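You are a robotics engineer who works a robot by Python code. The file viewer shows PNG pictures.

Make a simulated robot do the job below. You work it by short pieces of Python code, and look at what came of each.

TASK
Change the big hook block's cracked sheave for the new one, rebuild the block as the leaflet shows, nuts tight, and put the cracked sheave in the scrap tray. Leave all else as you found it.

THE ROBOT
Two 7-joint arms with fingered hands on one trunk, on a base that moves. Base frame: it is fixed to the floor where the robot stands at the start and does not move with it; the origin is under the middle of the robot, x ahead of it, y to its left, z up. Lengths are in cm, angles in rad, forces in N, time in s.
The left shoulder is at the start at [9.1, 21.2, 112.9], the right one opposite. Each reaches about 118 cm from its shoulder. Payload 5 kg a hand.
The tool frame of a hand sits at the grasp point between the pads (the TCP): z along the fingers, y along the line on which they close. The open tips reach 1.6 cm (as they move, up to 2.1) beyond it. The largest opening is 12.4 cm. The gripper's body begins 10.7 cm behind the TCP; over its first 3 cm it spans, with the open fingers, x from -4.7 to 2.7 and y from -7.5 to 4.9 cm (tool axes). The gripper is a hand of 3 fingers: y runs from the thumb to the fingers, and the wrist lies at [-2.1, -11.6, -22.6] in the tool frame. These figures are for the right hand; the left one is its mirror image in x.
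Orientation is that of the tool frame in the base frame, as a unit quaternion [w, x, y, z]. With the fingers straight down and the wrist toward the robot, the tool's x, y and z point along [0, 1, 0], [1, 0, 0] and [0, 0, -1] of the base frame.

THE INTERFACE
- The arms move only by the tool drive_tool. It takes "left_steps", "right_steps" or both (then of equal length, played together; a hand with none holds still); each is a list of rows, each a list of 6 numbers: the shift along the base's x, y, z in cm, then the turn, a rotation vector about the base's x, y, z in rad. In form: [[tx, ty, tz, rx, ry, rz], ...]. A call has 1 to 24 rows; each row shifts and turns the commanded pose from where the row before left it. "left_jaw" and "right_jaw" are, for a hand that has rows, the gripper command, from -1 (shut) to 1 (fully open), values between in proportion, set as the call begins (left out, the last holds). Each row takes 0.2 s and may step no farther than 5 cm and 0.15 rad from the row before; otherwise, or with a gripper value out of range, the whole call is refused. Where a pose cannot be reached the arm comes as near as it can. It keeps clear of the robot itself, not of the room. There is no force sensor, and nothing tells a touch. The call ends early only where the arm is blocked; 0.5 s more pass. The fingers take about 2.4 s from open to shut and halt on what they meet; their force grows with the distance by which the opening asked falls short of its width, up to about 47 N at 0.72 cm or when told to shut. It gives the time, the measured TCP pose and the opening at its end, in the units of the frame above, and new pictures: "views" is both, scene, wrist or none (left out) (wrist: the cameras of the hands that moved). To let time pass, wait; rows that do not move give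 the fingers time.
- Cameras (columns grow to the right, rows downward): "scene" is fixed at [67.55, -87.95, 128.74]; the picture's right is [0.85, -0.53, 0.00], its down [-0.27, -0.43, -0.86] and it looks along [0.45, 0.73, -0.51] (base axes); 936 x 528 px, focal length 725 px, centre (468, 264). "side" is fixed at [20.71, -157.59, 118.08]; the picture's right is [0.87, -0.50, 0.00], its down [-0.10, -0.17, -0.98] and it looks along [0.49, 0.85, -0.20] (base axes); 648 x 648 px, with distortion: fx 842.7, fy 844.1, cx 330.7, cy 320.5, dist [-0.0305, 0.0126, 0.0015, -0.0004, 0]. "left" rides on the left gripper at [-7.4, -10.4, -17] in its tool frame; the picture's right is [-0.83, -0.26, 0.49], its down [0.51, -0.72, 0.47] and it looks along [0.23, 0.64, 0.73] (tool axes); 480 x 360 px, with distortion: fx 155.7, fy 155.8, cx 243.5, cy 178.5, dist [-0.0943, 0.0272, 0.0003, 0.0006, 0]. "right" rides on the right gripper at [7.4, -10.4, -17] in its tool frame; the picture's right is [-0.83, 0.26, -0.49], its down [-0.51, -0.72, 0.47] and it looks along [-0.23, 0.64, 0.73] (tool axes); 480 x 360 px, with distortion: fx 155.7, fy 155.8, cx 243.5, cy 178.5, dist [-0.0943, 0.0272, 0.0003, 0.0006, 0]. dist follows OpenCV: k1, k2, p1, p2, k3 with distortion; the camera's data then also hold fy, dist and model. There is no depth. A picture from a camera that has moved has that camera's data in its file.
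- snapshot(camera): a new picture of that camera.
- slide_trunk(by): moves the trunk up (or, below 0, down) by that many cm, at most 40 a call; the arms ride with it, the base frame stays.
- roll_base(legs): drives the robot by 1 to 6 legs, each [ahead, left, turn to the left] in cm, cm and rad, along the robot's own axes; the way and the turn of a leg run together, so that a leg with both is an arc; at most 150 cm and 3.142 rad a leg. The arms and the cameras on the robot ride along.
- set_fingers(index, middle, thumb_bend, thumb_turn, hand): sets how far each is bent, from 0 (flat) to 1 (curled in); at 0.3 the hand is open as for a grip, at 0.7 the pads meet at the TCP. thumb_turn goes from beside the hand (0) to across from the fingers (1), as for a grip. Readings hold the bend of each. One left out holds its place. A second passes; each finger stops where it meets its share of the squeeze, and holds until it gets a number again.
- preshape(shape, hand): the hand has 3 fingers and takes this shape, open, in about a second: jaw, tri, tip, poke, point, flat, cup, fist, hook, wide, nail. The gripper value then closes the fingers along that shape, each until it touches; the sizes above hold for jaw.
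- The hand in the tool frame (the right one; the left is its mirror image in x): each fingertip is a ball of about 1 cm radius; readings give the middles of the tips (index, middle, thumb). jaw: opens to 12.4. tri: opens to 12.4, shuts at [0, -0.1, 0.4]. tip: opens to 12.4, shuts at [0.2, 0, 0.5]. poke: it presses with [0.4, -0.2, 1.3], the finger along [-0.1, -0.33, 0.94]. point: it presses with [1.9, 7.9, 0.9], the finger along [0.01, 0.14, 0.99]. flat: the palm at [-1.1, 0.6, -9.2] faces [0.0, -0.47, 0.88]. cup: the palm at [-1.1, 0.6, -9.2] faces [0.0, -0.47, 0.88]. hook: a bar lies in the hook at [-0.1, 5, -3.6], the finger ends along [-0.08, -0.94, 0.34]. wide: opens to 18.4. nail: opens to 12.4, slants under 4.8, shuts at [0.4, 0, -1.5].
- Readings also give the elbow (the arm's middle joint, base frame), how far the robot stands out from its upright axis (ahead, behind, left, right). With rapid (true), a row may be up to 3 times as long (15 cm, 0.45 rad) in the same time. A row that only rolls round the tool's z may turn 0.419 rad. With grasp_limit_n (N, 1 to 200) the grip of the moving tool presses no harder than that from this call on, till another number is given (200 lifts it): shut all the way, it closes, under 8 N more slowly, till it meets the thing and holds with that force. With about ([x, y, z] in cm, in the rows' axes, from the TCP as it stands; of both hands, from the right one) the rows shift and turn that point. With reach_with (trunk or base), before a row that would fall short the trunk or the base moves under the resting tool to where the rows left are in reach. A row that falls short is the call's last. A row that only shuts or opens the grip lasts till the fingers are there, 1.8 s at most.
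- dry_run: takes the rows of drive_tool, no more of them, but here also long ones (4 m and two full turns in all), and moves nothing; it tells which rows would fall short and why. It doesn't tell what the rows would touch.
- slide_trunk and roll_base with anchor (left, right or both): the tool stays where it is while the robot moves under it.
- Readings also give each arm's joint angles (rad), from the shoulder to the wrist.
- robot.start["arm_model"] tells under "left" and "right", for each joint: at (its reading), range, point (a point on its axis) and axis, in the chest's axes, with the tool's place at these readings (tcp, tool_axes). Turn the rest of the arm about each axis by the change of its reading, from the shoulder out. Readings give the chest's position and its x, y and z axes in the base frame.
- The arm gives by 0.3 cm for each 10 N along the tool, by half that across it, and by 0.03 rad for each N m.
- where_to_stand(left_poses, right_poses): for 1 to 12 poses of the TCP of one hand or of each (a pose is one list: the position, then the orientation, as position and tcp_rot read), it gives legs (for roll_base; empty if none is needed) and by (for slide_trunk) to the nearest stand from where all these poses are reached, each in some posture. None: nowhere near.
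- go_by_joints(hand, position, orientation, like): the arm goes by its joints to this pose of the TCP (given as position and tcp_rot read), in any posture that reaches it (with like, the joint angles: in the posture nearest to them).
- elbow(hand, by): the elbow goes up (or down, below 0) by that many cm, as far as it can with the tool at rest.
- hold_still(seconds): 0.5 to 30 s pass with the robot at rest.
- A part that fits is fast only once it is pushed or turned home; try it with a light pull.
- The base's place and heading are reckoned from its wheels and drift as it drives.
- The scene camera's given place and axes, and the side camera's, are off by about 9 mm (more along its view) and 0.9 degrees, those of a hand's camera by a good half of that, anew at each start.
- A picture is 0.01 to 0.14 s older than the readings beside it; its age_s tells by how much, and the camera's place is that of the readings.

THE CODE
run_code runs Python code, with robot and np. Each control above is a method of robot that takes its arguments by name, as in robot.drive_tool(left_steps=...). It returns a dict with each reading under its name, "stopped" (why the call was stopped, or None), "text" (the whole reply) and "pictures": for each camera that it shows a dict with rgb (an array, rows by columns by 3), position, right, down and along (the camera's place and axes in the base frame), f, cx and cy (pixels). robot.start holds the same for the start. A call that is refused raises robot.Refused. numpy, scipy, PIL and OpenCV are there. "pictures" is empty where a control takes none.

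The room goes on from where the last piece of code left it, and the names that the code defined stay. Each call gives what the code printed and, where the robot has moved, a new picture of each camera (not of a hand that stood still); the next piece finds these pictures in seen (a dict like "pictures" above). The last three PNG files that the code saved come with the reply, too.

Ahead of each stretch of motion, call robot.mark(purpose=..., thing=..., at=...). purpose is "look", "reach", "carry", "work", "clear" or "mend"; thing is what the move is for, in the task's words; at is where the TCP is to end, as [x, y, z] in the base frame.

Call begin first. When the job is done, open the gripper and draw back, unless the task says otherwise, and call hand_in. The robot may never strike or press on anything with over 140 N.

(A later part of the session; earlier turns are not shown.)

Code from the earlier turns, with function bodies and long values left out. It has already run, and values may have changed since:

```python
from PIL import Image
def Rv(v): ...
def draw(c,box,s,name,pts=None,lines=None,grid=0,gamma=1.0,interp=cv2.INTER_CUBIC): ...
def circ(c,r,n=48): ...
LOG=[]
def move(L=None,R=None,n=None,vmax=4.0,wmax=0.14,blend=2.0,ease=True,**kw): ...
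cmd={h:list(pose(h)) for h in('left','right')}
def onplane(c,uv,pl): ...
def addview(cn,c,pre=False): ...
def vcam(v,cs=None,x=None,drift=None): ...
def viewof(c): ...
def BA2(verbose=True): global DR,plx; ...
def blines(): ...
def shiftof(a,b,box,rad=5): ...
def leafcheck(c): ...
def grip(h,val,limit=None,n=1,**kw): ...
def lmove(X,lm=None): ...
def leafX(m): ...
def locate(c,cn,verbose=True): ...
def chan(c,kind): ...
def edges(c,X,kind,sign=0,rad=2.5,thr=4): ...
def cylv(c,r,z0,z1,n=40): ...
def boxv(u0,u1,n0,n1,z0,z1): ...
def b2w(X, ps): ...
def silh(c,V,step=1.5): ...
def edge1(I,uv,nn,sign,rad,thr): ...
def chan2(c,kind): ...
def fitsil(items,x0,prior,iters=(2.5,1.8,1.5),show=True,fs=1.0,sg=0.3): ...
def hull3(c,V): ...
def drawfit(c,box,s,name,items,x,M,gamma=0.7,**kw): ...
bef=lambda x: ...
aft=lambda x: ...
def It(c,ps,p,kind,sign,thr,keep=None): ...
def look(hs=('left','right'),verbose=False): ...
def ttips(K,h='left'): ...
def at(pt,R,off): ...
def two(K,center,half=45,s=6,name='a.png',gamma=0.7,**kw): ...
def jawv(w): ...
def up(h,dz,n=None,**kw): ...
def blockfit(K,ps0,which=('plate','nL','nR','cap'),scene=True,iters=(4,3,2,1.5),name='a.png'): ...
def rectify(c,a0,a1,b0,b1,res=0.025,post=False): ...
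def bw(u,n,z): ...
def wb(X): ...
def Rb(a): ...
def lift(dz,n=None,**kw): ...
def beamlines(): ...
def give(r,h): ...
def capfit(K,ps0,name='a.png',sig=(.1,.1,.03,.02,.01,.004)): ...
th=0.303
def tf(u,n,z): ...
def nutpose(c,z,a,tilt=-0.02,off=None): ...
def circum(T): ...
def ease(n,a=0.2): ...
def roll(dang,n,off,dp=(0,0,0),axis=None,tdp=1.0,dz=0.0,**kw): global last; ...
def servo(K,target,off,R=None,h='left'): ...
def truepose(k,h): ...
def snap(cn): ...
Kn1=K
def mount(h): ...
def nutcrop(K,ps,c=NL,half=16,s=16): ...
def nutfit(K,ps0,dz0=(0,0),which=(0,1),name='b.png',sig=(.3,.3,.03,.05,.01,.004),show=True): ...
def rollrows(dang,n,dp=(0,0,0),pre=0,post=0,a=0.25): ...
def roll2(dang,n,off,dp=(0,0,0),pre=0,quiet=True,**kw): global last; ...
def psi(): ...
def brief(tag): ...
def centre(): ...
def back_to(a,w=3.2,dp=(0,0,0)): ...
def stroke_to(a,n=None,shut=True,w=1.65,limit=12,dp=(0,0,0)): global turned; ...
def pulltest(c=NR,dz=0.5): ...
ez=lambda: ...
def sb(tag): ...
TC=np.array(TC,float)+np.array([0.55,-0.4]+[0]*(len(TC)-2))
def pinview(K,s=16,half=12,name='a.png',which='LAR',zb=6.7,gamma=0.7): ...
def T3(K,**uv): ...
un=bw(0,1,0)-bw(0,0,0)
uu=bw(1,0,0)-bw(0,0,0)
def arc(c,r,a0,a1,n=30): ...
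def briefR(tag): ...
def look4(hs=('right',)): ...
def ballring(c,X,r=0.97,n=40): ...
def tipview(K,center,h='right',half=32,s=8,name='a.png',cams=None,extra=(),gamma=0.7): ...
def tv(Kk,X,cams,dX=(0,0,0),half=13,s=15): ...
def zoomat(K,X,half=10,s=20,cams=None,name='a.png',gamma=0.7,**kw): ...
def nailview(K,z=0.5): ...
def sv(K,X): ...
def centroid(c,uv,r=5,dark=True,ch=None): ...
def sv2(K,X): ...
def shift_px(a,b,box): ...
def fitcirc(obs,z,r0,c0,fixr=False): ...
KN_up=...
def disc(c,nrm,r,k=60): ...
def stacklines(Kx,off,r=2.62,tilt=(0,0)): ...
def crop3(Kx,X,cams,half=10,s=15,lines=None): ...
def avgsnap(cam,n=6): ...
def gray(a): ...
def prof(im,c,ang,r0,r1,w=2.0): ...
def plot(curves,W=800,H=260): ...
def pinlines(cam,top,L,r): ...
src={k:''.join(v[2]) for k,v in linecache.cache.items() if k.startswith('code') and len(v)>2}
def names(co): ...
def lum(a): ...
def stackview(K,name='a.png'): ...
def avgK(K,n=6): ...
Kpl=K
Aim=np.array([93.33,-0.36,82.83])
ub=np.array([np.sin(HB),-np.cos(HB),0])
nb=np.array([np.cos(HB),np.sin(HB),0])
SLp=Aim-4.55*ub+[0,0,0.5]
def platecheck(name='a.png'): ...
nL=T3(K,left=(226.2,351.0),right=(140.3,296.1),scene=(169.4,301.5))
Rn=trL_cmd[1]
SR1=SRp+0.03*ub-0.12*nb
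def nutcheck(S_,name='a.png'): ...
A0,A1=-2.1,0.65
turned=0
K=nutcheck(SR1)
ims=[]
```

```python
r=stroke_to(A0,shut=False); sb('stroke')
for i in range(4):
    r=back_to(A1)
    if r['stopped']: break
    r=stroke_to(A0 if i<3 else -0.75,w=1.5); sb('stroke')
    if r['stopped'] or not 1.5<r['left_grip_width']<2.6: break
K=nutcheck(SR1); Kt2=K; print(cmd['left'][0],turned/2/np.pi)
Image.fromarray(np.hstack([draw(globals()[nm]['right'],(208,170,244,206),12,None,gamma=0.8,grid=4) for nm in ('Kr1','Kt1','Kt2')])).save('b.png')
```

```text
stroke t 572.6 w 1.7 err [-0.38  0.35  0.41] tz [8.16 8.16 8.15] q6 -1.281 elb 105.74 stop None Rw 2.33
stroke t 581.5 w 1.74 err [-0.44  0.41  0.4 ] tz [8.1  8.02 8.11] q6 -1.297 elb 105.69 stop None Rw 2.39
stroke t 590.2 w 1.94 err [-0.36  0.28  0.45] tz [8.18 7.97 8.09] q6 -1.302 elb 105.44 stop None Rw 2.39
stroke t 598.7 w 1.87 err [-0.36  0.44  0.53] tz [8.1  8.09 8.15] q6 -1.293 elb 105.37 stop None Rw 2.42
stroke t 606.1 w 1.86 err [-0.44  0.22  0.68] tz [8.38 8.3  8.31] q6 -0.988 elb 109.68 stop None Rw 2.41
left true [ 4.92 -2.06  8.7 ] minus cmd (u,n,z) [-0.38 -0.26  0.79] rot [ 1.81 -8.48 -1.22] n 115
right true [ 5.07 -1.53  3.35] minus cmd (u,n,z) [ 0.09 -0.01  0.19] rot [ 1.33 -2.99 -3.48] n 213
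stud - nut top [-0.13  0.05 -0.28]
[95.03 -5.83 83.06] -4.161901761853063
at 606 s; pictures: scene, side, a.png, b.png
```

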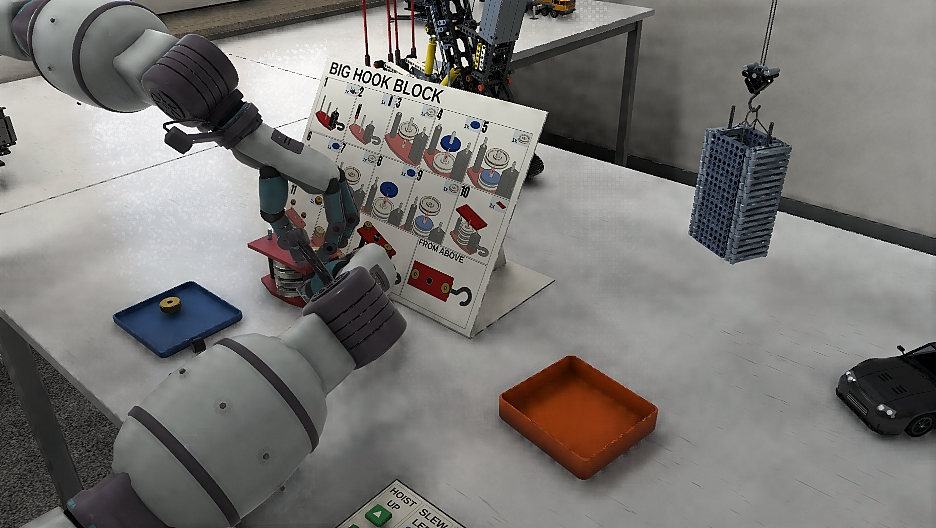

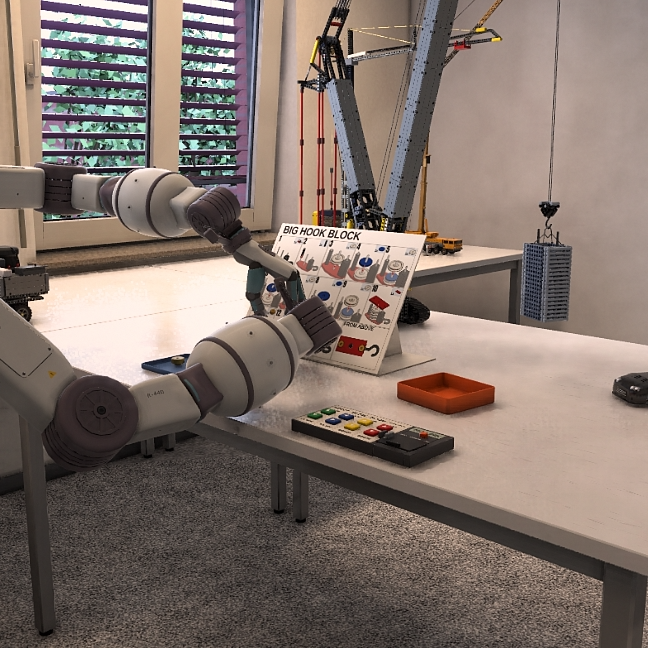

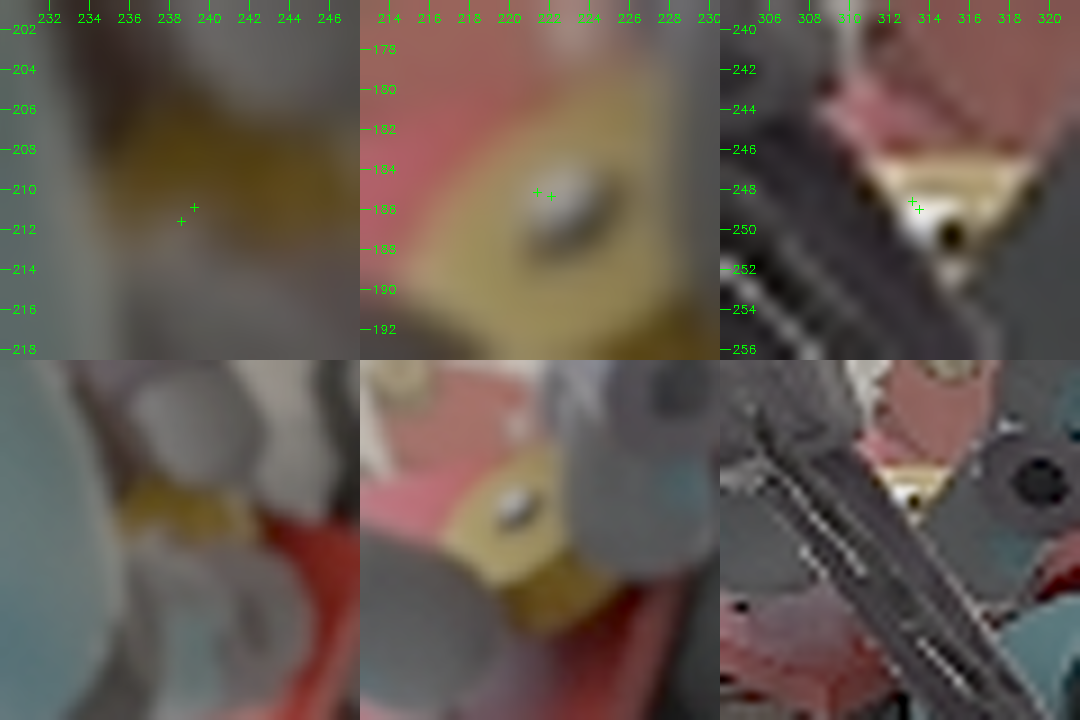

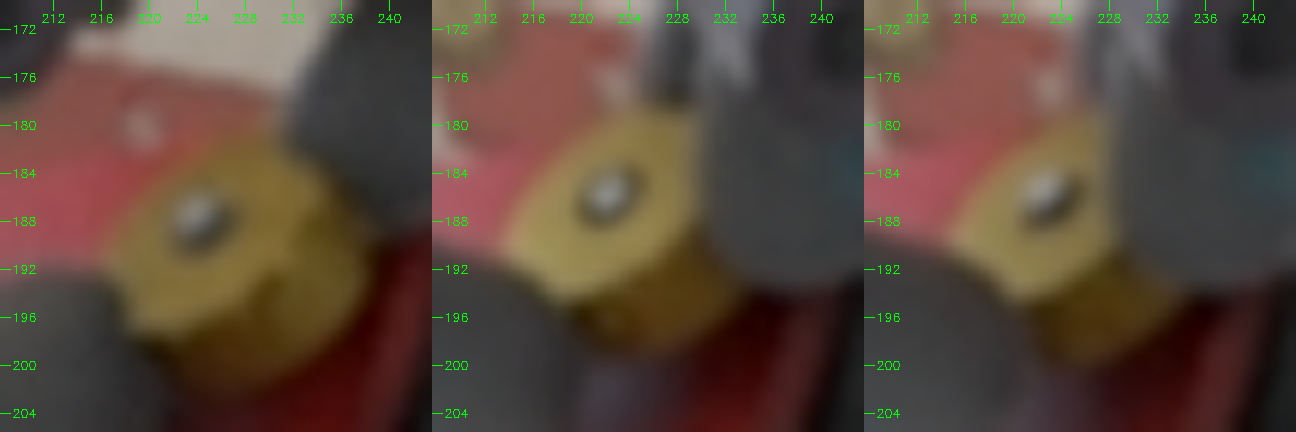

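```python
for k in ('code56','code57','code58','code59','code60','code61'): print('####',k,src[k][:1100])
for r,c in LOG:
    if 95<r['t']<137:
        y=c['left'][1][:,1]
        print(r['t'],'w',r['left_grip_width'],'cmd',np.round(wb(c['left'][0]+c['left'][1]@np.array([-.36,-.08,-1.5])),2),'z',round(c['left'][0][2],2),'psi',round(np.arctan2(y[1],y[0])-0.283,2),'err',np.round(np.array(r['left_position'])-c['left'][0],2),r['left_fingertips'],'elb',r['left_elbow'][2])
```

```text
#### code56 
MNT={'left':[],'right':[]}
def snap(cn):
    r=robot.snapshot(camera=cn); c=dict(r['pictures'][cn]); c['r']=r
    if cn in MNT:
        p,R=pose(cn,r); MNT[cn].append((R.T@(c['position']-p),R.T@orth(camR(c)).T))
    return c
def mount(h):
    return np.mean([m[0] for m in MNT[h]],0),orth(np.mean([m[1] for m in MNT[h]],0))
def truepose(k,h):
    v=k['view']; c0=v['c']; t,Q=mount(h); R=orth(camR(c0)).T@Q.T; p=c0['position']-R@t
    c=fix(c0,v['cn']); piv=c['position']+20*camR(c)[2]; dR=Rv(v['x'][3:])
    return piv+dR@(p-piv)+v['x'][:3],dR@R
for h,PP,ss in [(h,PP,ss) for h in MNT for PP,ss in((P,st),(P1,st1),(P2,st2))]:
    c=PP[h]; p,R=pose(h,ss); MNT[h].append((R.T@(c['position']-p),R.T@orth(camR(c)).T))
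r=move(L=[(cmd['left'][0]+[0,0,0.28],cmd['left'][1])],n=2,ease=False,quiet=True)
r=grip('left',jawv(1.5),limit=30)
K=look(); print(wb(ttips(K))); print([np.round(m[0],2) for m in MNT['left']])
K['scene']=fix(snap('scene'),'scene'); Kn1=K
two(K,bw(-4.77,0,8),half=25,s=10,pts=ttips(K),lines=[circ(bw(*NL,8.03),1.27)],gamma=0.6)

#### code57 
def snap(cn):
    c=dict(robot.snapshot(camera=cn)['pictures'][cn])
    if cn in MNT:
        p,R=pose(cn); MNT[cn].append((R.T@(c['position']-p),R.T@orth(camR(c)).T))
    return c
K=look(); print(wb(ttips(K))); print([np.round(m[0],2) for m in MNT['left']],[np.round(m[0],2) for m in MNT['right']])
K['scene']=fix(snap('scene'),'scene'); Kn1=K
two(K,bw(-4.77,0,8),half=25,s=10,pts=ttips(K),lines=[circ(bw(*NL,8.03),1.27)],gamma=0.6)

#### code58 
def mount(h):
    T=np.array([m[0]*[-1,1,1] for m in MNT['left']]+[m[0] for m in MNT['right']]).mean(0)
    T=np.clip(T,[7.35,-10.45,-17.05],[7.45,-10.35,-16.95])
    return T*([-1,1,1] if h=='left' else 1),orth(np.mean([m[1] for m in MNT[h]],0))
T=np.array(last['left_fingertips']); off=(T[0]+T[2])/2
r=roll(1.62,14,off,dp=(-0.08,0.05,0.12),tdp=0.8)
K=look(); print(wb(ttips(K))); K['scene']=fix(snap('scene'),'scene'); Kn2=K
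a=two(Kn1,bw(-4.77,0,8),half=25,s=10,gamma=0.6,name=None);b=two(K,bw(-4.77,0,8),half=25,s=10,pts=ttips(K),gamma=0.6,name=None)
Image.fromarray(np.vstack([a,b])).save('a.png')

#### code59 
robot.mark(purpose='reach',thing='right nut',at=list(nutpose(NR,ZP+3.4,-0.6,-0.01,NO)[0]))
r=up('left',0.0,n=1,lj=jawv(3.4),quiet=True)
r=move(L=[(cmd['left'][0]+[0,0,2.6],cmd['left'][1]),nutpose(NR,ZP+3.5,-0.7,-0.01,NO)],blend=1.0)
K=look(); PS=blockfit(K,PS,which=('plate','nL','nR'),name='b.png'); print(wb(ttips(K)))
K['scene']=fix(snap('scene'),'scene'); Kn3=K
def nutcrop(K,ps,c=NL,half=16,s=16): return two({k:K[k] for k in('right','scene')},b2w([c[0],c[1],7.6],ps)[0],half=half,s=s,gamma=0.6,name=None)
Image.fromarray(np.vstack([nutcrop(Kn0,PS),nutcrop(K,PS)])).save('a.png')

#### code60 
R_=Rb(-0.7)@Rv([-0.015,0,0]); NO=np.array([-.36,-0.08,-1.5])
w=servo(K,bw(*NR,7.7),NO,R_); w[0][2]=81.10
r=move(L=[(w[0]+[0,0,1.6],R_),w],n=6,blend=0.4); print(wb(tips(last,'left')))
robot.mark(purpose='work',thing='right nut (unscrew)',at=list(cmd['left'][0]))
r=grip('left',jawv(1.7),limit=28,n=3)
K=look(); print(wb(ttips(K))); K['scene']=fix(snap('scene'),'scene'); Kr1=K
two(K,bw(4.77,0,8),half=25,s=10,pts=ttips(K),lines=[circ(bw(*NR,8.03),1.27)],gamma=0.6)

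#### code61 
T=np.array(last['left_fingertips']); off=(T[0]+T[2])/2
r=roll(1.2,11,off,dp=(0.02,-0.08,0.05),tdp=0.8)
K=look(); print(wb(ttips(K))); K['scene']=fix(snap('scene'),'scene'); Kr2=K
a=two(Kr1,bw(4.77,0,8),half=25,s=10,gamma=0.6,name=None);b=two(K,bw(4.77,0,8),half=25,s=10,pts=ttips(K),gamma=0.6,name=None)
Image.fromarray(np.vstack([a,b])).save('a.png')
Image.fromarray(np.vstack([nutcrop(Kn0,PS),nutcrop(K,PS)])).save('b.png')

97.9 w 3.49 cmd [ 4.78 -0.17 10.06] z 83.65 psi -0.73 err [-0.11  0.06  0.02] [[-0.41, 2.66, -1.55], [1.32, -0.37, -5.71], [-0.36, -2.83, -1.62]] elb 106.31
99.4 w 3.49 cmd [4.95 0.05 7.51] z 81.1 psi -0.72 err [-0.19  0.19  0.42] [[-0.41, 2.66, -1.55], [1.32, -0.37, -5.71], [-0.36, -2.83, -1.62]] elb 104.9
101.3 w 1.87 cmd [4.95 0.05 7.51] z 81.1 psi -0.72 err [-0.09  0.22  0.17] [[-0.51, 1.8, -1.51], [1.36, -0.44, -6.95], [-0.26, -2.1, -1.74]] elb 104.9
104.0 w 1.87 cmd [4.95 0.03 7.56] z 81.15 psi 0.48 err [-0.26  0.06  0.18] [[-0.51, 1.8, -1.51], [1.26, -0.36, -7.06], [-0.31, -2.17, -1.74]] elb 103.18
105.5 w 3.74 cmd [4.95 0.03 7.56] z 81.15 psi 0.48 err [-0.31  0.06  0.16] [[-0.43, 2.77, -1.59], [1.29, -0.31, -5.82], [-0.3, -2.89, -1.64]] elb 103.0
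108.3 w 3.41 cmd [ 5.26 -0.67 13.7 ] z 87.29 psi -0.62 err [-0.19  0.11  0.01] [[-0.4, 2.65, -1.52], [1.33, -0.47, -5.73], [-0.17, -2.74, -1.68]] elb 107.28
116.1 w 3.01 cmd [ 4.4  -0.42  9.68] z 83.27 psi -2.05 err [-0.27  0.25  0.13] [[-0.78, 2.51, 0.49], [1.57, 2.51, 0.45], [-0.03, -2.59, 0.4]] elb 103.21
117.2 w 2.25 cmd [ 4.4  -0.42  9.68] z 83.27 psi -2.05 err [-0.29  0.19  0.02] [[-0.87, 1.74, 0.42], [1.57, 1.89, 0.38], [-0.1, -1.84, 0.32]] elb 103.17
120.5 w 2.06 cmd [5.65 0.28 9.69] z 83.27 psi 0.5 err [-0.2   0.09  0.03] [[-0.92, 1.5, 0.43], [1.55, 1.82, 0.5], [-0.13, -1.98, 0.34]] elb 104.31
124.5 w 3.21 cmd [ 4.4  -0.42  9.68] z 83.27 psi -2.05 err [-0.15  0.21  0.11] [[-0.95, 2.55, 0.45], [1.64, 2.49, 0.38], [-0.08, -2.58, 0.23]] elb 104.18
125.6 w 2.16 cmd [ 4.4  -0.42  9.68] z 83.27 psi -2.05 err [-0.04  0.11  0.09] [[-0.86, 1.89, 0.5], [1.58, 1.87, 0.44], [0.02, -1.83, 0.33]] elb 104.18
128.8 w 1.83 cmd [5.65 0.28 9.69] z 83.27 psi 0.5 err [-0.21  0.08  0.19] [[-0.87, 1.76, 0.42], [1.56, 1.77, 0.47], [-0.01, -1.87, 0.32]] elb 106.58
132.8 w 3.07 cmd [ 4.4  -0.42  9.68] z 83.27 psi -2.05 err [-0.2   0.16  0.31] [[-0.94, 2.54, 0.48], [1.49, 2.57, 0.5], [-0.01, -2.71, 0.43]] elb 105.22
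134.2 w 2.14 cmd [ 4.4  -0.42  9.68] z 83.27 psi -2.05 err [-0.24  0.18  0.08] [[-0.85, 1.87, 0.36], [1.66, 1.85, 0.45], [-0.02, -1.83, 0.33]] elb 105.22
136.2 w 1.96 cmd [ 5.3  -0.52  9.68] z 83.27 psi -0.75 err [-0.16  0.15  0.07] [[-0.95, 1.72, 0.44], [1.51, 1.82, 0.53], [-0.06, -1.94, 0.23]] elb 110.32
at 606 s; pictures: none, as the robot has not moved
```

```python
Kt=avgK(look4(('left','right')),3)
def trayrect(hu,hn,z): return np.array([tf(a*hu,b*hn,z) for a,b in((1,1),(1,-1),(-1,-1),(-1,1),(1,1))])
def dens(Pl,k=12): return np.vstack([np.linspace(Pl[i],Pl[i+1],k) for i in range(len(Pl)-1)])
print(th,TC)
ln=[dens(trayrect(6.5,5.5,1.0))]
a=draw(Kt['scene'],(105,270,255,370),8,None,gamma=0.7,lines=ln,pts=np.array([nL]),grid=10)
b=draw(Kpl['left'],(215,165,325,275),7,None,gamma=0.7,lines=ln,grid=10)
Image.fromarray(a).save('a.png'); Image.fromarray(b).save('b.png')
p,R=KN_up['right']['tp'] if 'side' in KN_up else (None,None)
print([ (nm,list(globals()[nm].keys())) for nm in('Ksp_on','Ksp_off','KNsp','KN_on','KN_up','Kn1','Kr1')])
p,R=Kn1['left']['tp']; gr=[p+R@np.array([-0.3,y,z]) for y in (-6,-5,-4,-3,-2,2,3,4,5,6) for z in (-0.5,-1.5,-2.5,-3.5)]
Image.fromarray(two({k:Kn1[k] for k in('right','scene')},p+R@np.array([0,0,-3.]),half=55,s=7,name=None,gamma=0.6,pts=np.array(gr))).save('c.png')
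```

```text
left true [ 4.91 -2.06  8.7 ] minus cmd (u,n,z) [-0.38 -0.26  0.79] rot [ 1.8  -8.45 -1.23] n 115
right true [ 5.07 -1.53  3.35] minus cmd (u,n,z) [ 0.09 -0.01  0.19] rot [ 1.35 -3.03 -3.47] n 213
0.303 [77.19  0.84 76.05]
[('Ksp_on', ['left', 'right', 'scene', 'side']), ('Ksp_off', ['left', 'right', 'scene', 'side']), ('KNsp', ['left', 'right', 'scene', 'side']), ('KN_on', ['left', 'right', 'scene', 'side']), ('KN_up', ['left', 'right', 'scene', 'side']), ('Kn1', ['left', 'right', 'scene']), ('Kr1', ['left', 'right', 'scene'])]
at 606 s; pictures: a.png, b.png, c.png
```

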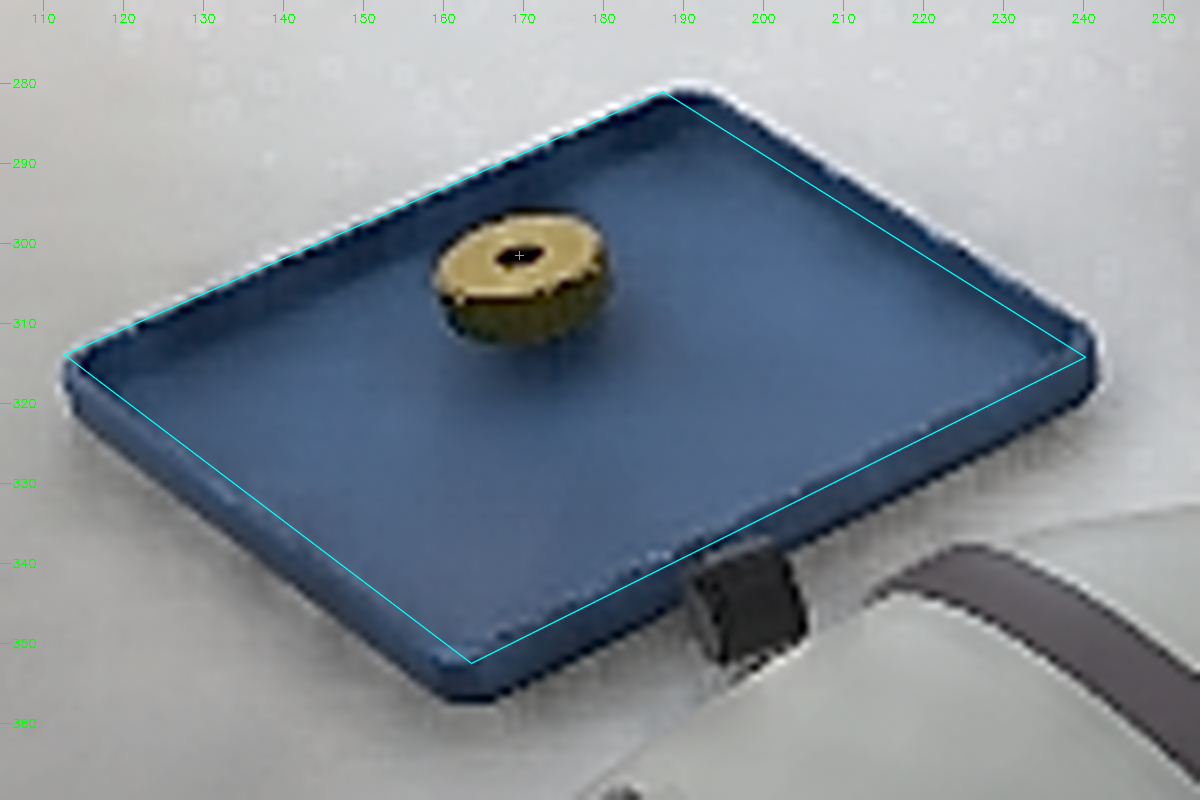

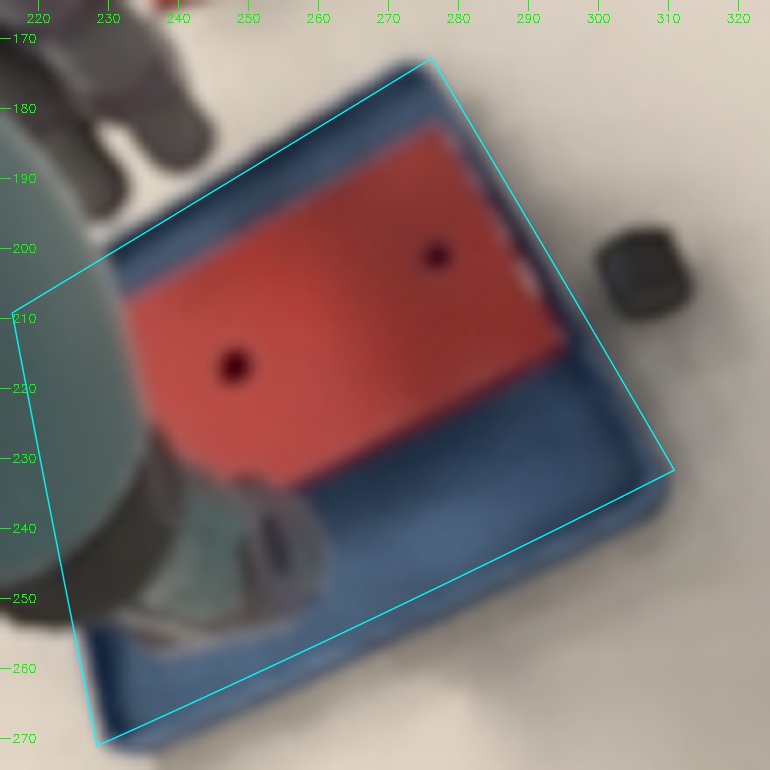

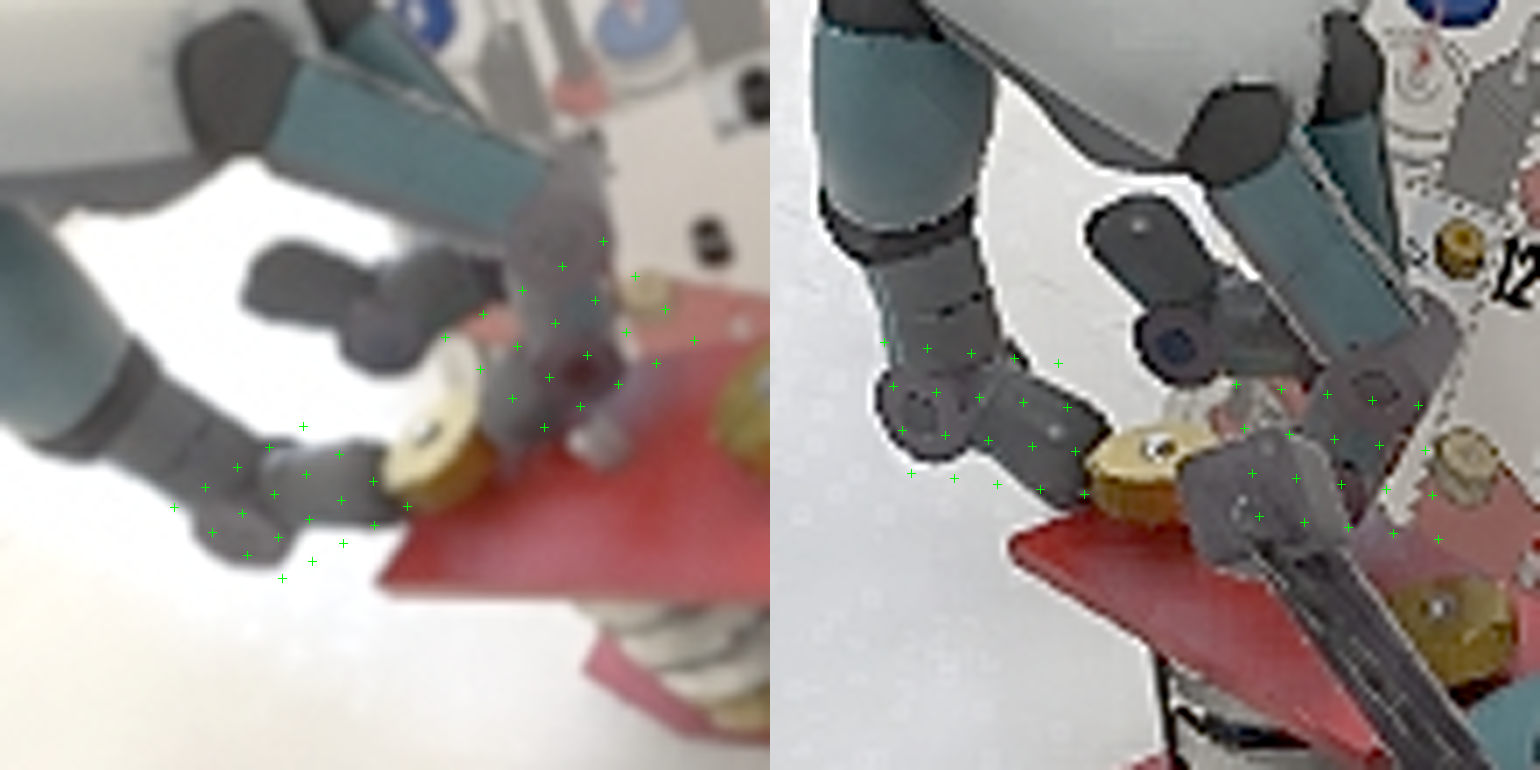

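```python
robot.mark(purpose='clear',thing='first nut',at=[float(v) for v in cmd['left'][0]+[0,0,3]])
grip('left',jawv(3.4),quiet=True); sb('open')
NO=np.array([-.36,-0.08,-1.5]); RnN=Rb(-0.55)@Rv([-0.015,0,0])
eL=-0.45*uu-0.17*un+np.array([0,0,0.25])
tgN=at(np.r_[nL[:2],76.45],RnN,NO)-eL; tgN[2]=74.9
robot.mark(purpose='reach',thing='second nut',at=[float(v) for v in tgN])
p0=cmd['left'][0].copy()
move(L=[(p0+[0,0,3.2],cmd['left'][1]),(np.r_[0.5*p0[:2]+0.5*tgN[:2],86.3],Rb(-0.62)),(tgN+[0,0,7.0],RnN)],n=13,blend=1.8,quiet=True)
last=robot.preshape(shape='nail',hand='left')
move(L=[(tgN+[0,0,2.3],RnN)],n=9,lj=jawv(3.4),quiet=True); brief('over nut')
K=avgK(look4(('left','right')),3); KnR_down=K
p,R=K['left']['tp']; print('nut in tool',R.T@(nL-p))
zoomat(K,[nL],half=16,s=14,cams=['left','right','scene'],name='a.png')
zoomat(K,[SLp,Aim,SR1],half=9,s=16,cams=['left','right','scene'],name='b.png')
```

```text
open t 607.6 w 3.44 err [-0.24  0.35  0.58] tz [8.13 8.23 8.02] q6 -0.986 elb 109.91 stop None Rw 2.41
over nut t 613.7 w 3.44 err [-0.27  0.4   0.56] tips [[-0.41, 2.51, -1.49], [1.33, -0.41, -5.81], [-0.29, -2.77, -1.66]] z [4.06 8.31 4.12] q6 -1.203 elb 106.98
left true [ -9.27 -15.88   2.63] minus cmd (u,n,z) [-0.53 -0.09  0.58] rot [-1.45 -2.92  0.05] n 164
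right true [ 5.15 -1.61  3.32] minus cmd (u,n,z) [ 0.17 -0.08  0.16] rot [ 0.85 -3.49 -1.92] n 278
nut in tool [-0.47 -0.12  0.97]
at 614 s; pictures: scene, left, side, a.png, b.png
```

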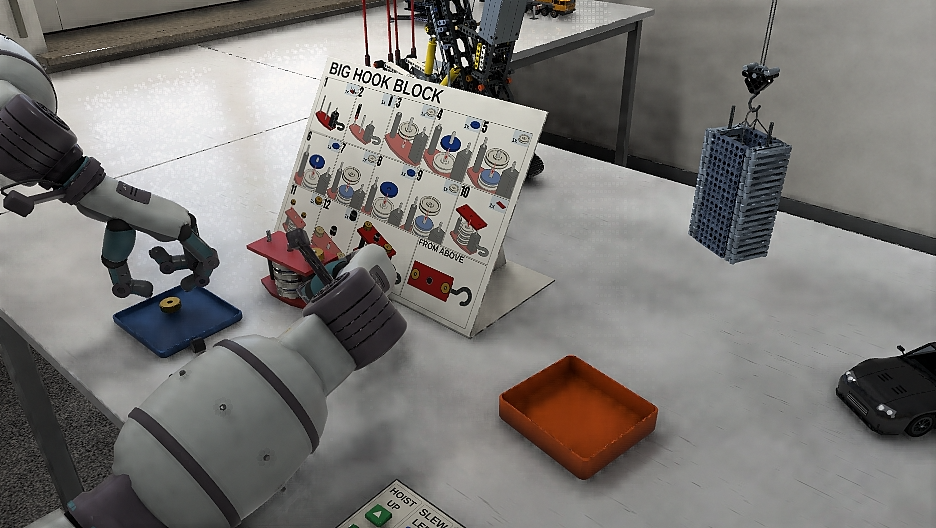

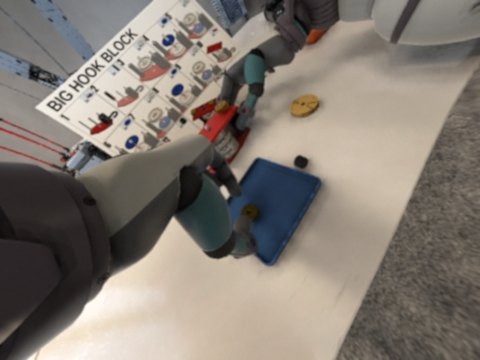

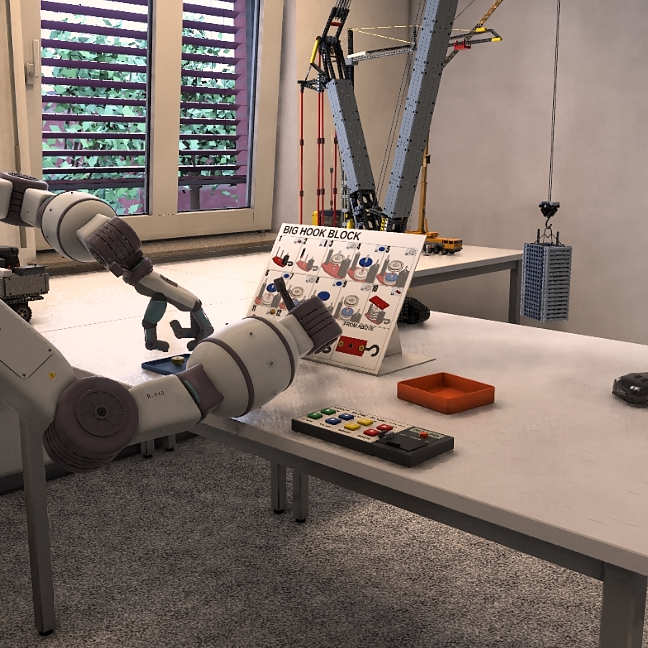

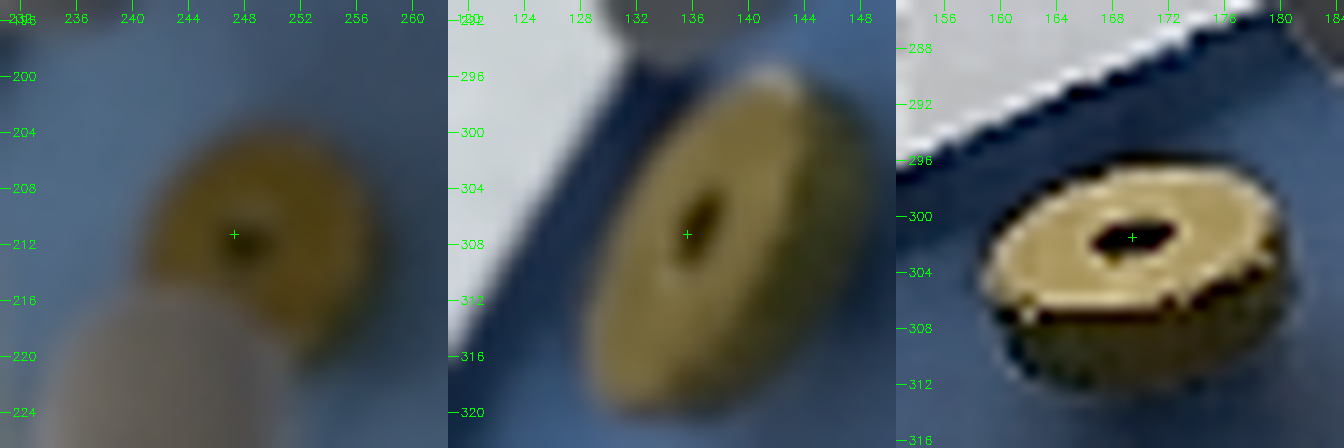

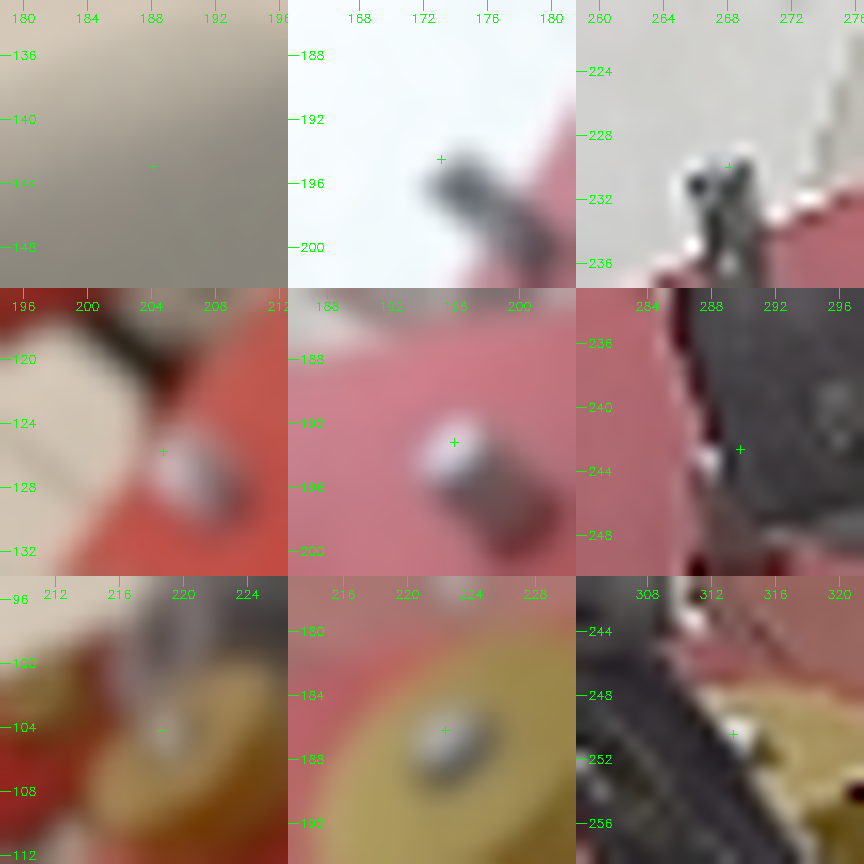

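```python
nL=T3(K,left=(247.9,211.9),right=(136.4,306.9),scene=(169.4,301.5))
p,R=K['left']['tp']; t_=R.T@(nL-p); print(t_)
w=servo(K,nL,np.array([-0.36,-0.12,-1.72]),RnN); print(w[0]-cmd['left'][0])
move(L=[(w[0]+[0,0,1.6],RnN),w],n=7,blend=0.5,quiet=True); brief('down')
K=avgK(look4(('left','right')),3)
p,R=K['left']['tp']; print('nut in tool',R.T@(nL-p))
zoomat(K,[nL],half=28,s=8,cams=['left','right','scene'],name='a.png')
```

```text
[76.98  3.44 76.7 ] blk [ -8.52 -15.16   1.45] [[-0.5, -0.2], [-0.3, 0.3], [0.0, 0.5]]
[-0.43 -0.14  1.07]
[-0.01 -0.06 -2.79]
down t 615.4 w 3.38 err [-0.29  0.38  0.54] tips [[-0.44, 2.67, -1.53], [1.34, -0.32, -5.65], [-0.32, -2.75, -1.68]] z [1.29 5.34 1.33] q6 -1.18 elb 105.67
left true [ -9.13 -15.92  -0.13] minus cmd (u,n,z) [-0.45 -0.1   0.62] rot [-1.67 -3.82 -0.74] n 189
right true [ 5.14 -1.61  3.33] minus cmd (u,n,z) [ 0.16 -0.09  0.17] rot [ 0.46 -2.72 -2.21] n 276
nut in tool [-0.28 -0.15 -1.68]
at 615 s; pictures: scene, left, side, a.png
```

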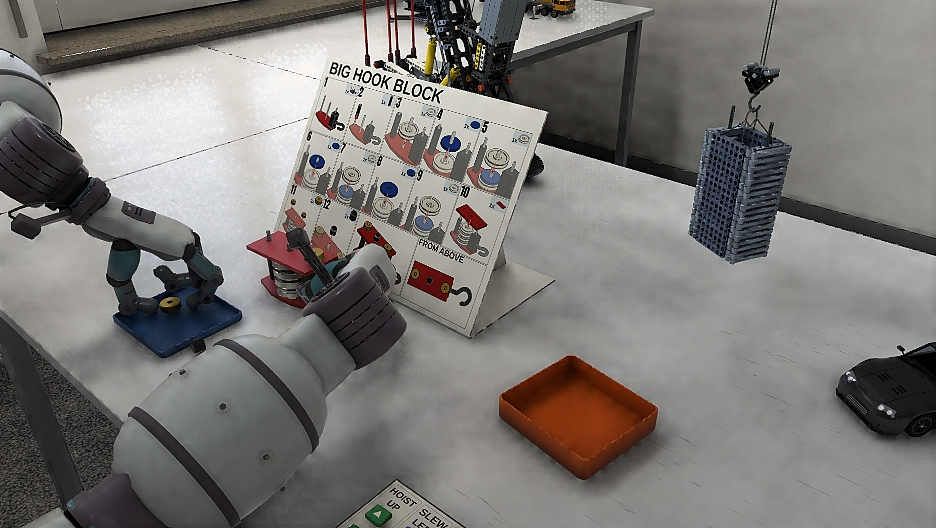

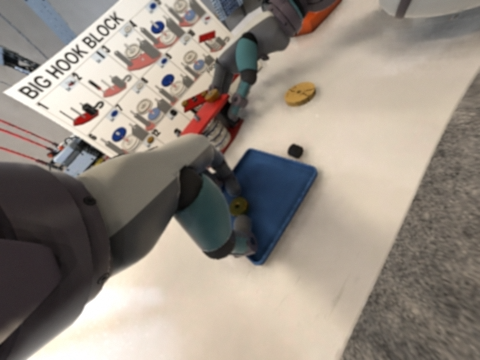

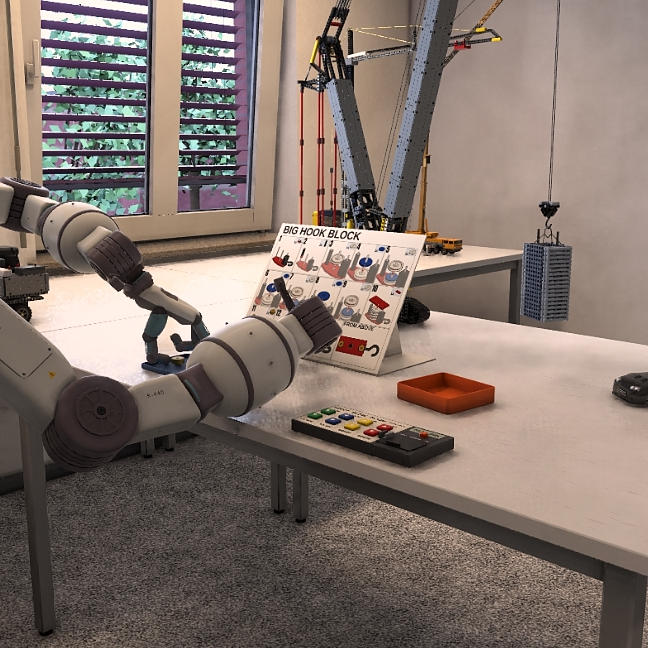

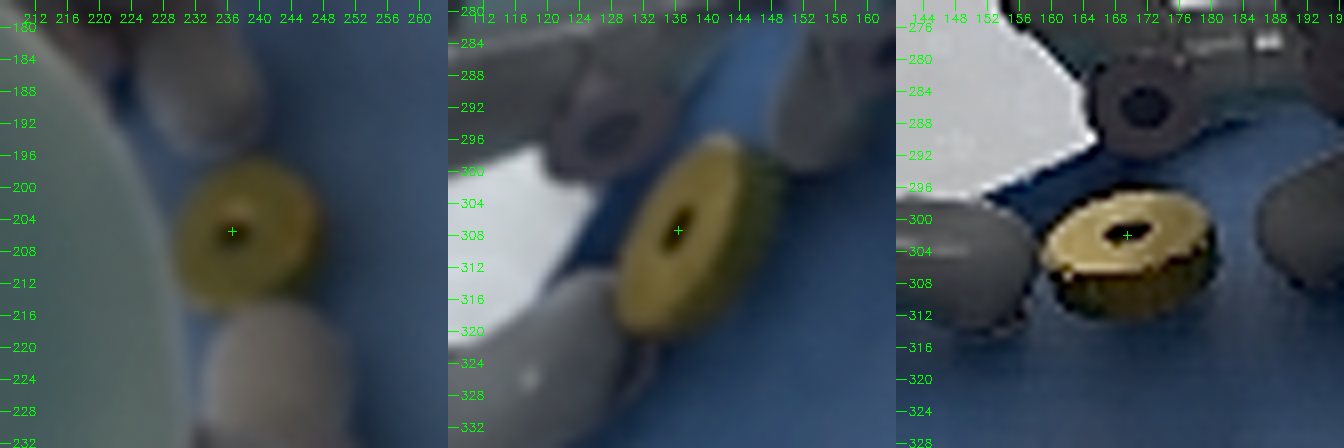

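```python
move(L=[(cmd['left'][0]+RnN@np.array([0.07,-0.03,0])+[0,0,-0.2],RnN)],n=2,quiet=True); brief('down')
grip('left',jawv(1.4),limit=8,quiet=True); brief('pinch')
robot.mark(purpose='carry',thing='second nut',at=[float(v) for v in SLp+[0,0,-1.6]])
up('left',2.5,n=4,quiet=True); brief('lift')
K=avgK(look4(('left','right')),3)
p,R=K['left']['tp']
zoomat(K,[p+R@np.array([-0.38,-0.15,-1.85])],half=20,s=12,cams=['left','right','scene'],name='a.png')
```

```text
down t 616.3 w 3.46 err [-0.3   0.33  0.62] tips [[-0.47, 2.63, -1.51], [1.34, -0.32, -5.65], [-0.26, -2.81, -1.76]] z [1.15 5.22 1.29] q6 -1.178 elb 105.67
pinch t 617.0 w 2.59 err [-0.29  0.33  0.62] tips [[-0.56, 2.08, -1.49], [1.34, -0.32, -5.65], [-0.33, -2.32, -1.61]] z [1.12 5.22 1.15] q6 -1.178 elb 105.88
lift t 618.3 w 2.03 err [-0.4   0.34  0.46] tips [[-0.59, 1.92, -1.5], [1.32, -0.46, -7.01], [-0.25, -2.2, -1.64]] z [3.46 8.92 3.52] q6 -1.197 elb 106.77
left true [ -9.28 -15.96   2.13] minus cmd (u,n,z) [-0.52 -0.16  0.58] rot [-1.29 -2.98  0.28] n 171
right true [ 5.14 -1.61  3.33] minus cmd (u,n,z) [ 0.17 -0.09  0.17] rot [ 0.52 -2.56 -1.87] n 276
at 618 s; pictures: scene, left, side, a.png
```

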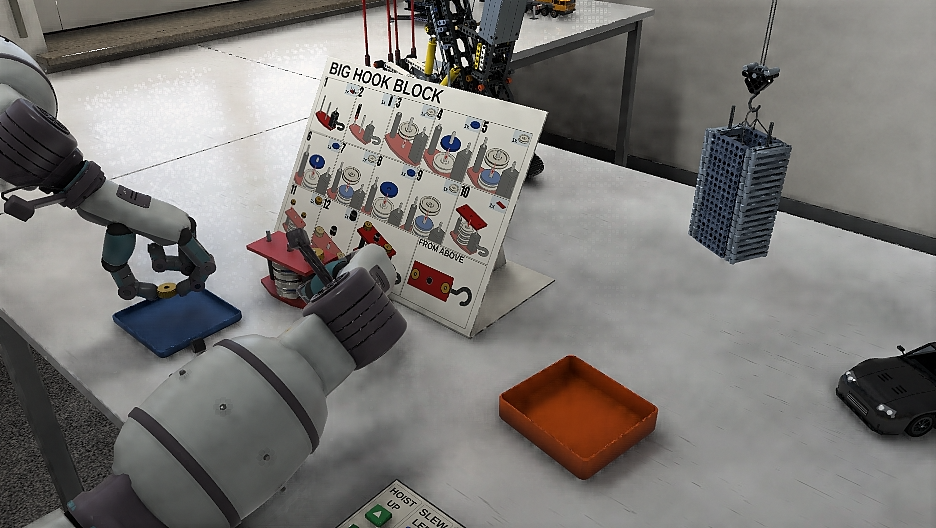

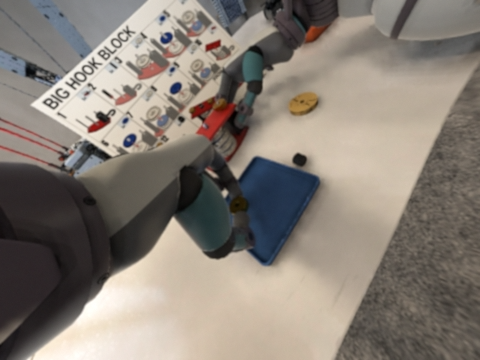

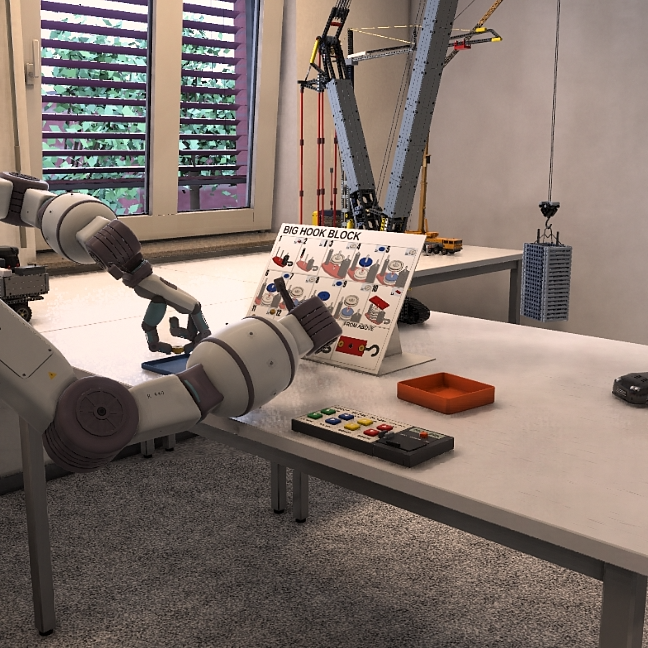

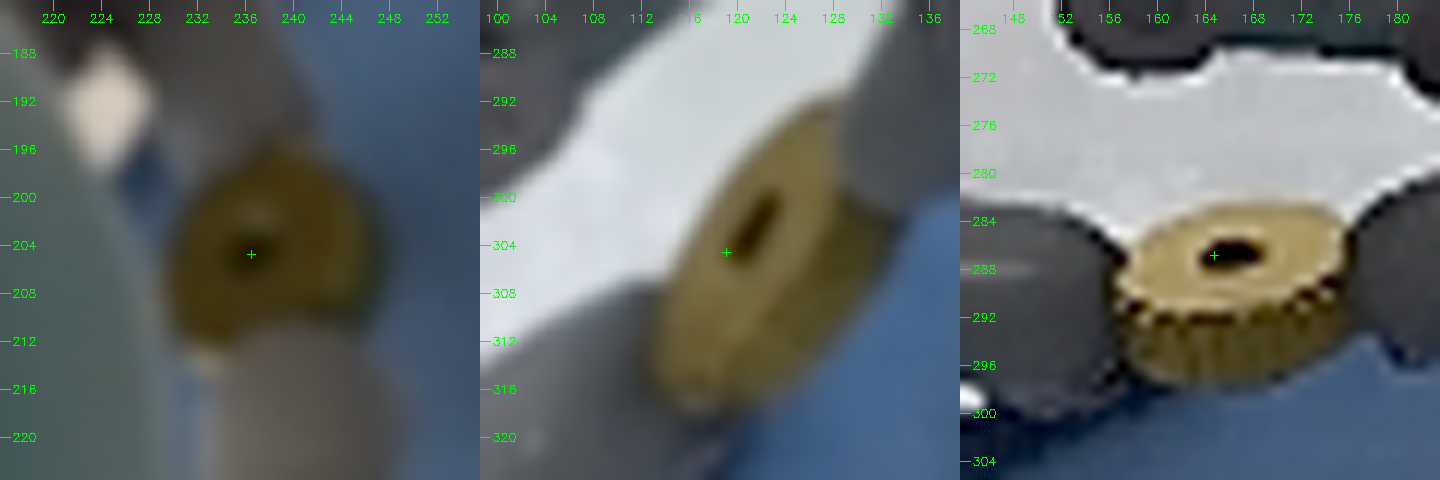

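```python
Hn=T3(K,left=(236.4,204.8),right=(121.7,302.6),scene=(166.1,286.7)); p,R=K['left']['tp']; tN=R.T@(Hn-p); print('tool',tN)
ims=[]
for tx,ty in((0,0),(0.1,0),(0.2,0)):
    nr=np.array([0,0,1.])+tx*R[:,0]+ty*R[:,1]; nr/=np.linalg.norm(nr)
    ims.append(two({k:K[k] for k in('left','right','scene')},Hn-[0,0,0.4],half=18,s=10,name=None,gamma=0.6,lines=[disc(Hn,nr,1.27),disc(Hn-0.95*nr,nr,1.27)]))
Image.fromarray(np.vstack(ims)).save('a.png')
```

```text
[77.05  3.56 78.96] blk [ -8.64 -15.07   3.72] [[-0.4, -0.1], [-0.3, 0.2], [0.1, 0.5]]
tool [-0.24 -0.   -1.68]
at 618 s; pictures: a.png
```

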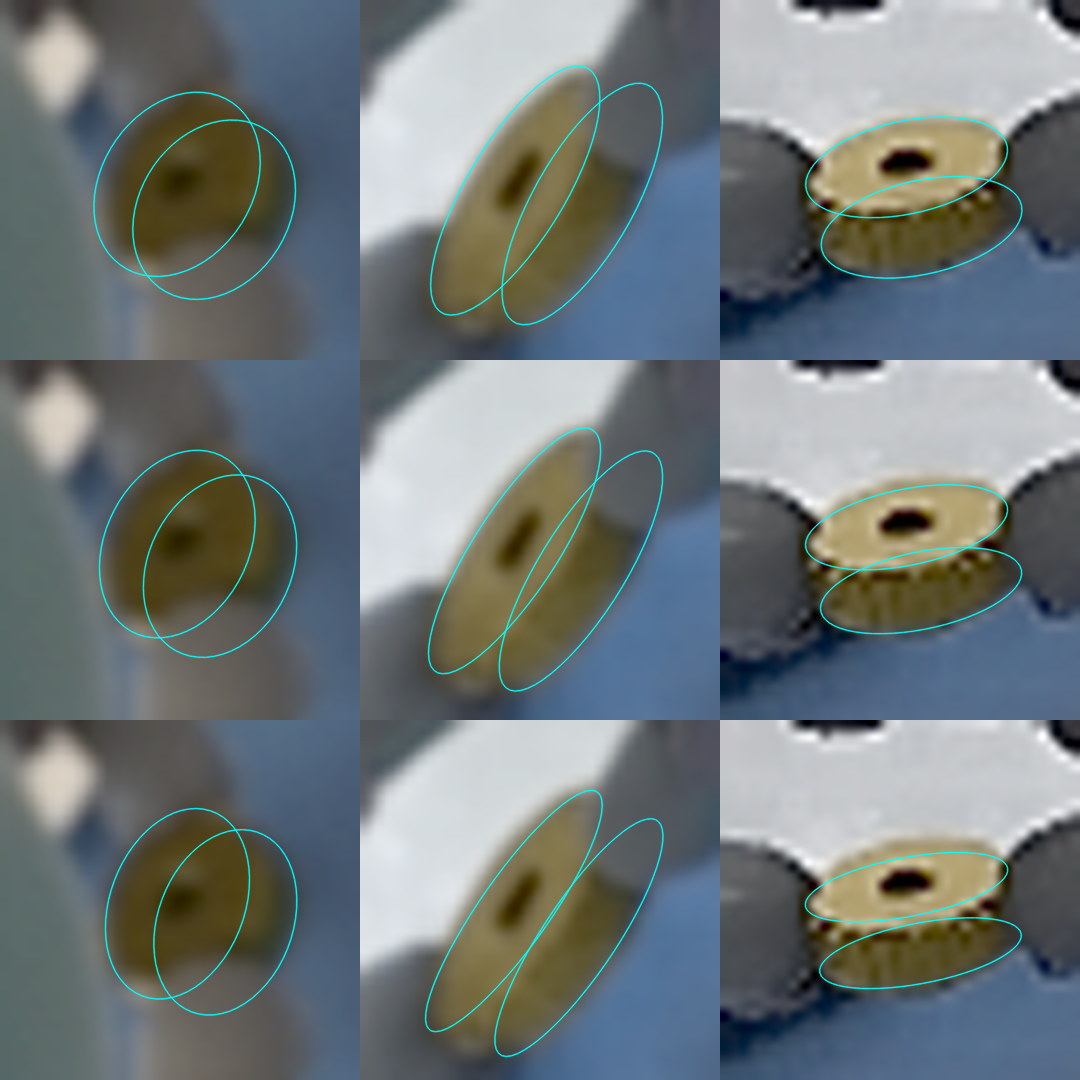

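```python
SL1=SLp+0.03*ub-0.08*nb
w=servo(K,SL1+[0,0,1.33+1.2],tN,RnN); tg=w[0]
p0=cmd['left'][0].copy()
move(L=[(p0+[1.0,0,5.3],RnN),(np.r_[0.3*p0[:2]+0.7*tg[:2],84.6],RnN),(tg+[0,0,0.7],RnN),(tg,RnN)],n=14,quiet=True); brief('over')
K=avgK(look4(('left','right')),4)
p,R=K['left']['tp']; hN=p+R@tN; print(np.round((SL1-hN)@np.c_[ub,nb,[0,0,1]],2))
zoomat(K,[hN,SL1,Aim],half=9,s=18,cams=['left','right','scene'],name='a.png')
zoomat(K,[hN-[0,0,1]],half=20,s=12,cams=['left','right','scene'],name='b.png',lines=[circ(hN,1.27),circ(hN-[0,0,0.95],1.27)])
```

```text
over t 621.5 w 2.03 err [-0.29  0.37  0.44] tips [[-0.59, 1.92, -1.5], [1.31, -0.4, -7.05], [-0.25, -2.2, -1.64]] z [10.41 15.92 10.48] q6 -1.082 elb 111.19
left true [-5.05 -1.9   9.05] minus cmd (u,n,z) [-0.41 -0.16  0.59] rot [-2.04 -1.98 -0.86] n 173
right true [ 5.14 -1.61  3.33] minus cmd (u,n,z) [ 0.16 -0.09  0.17] rot [ 1.27 -3.47 -1.49] n 273
[-0.1   0.01 -2.55]
at 621 s; pictures: scene, left, side, a.png, b.png
```

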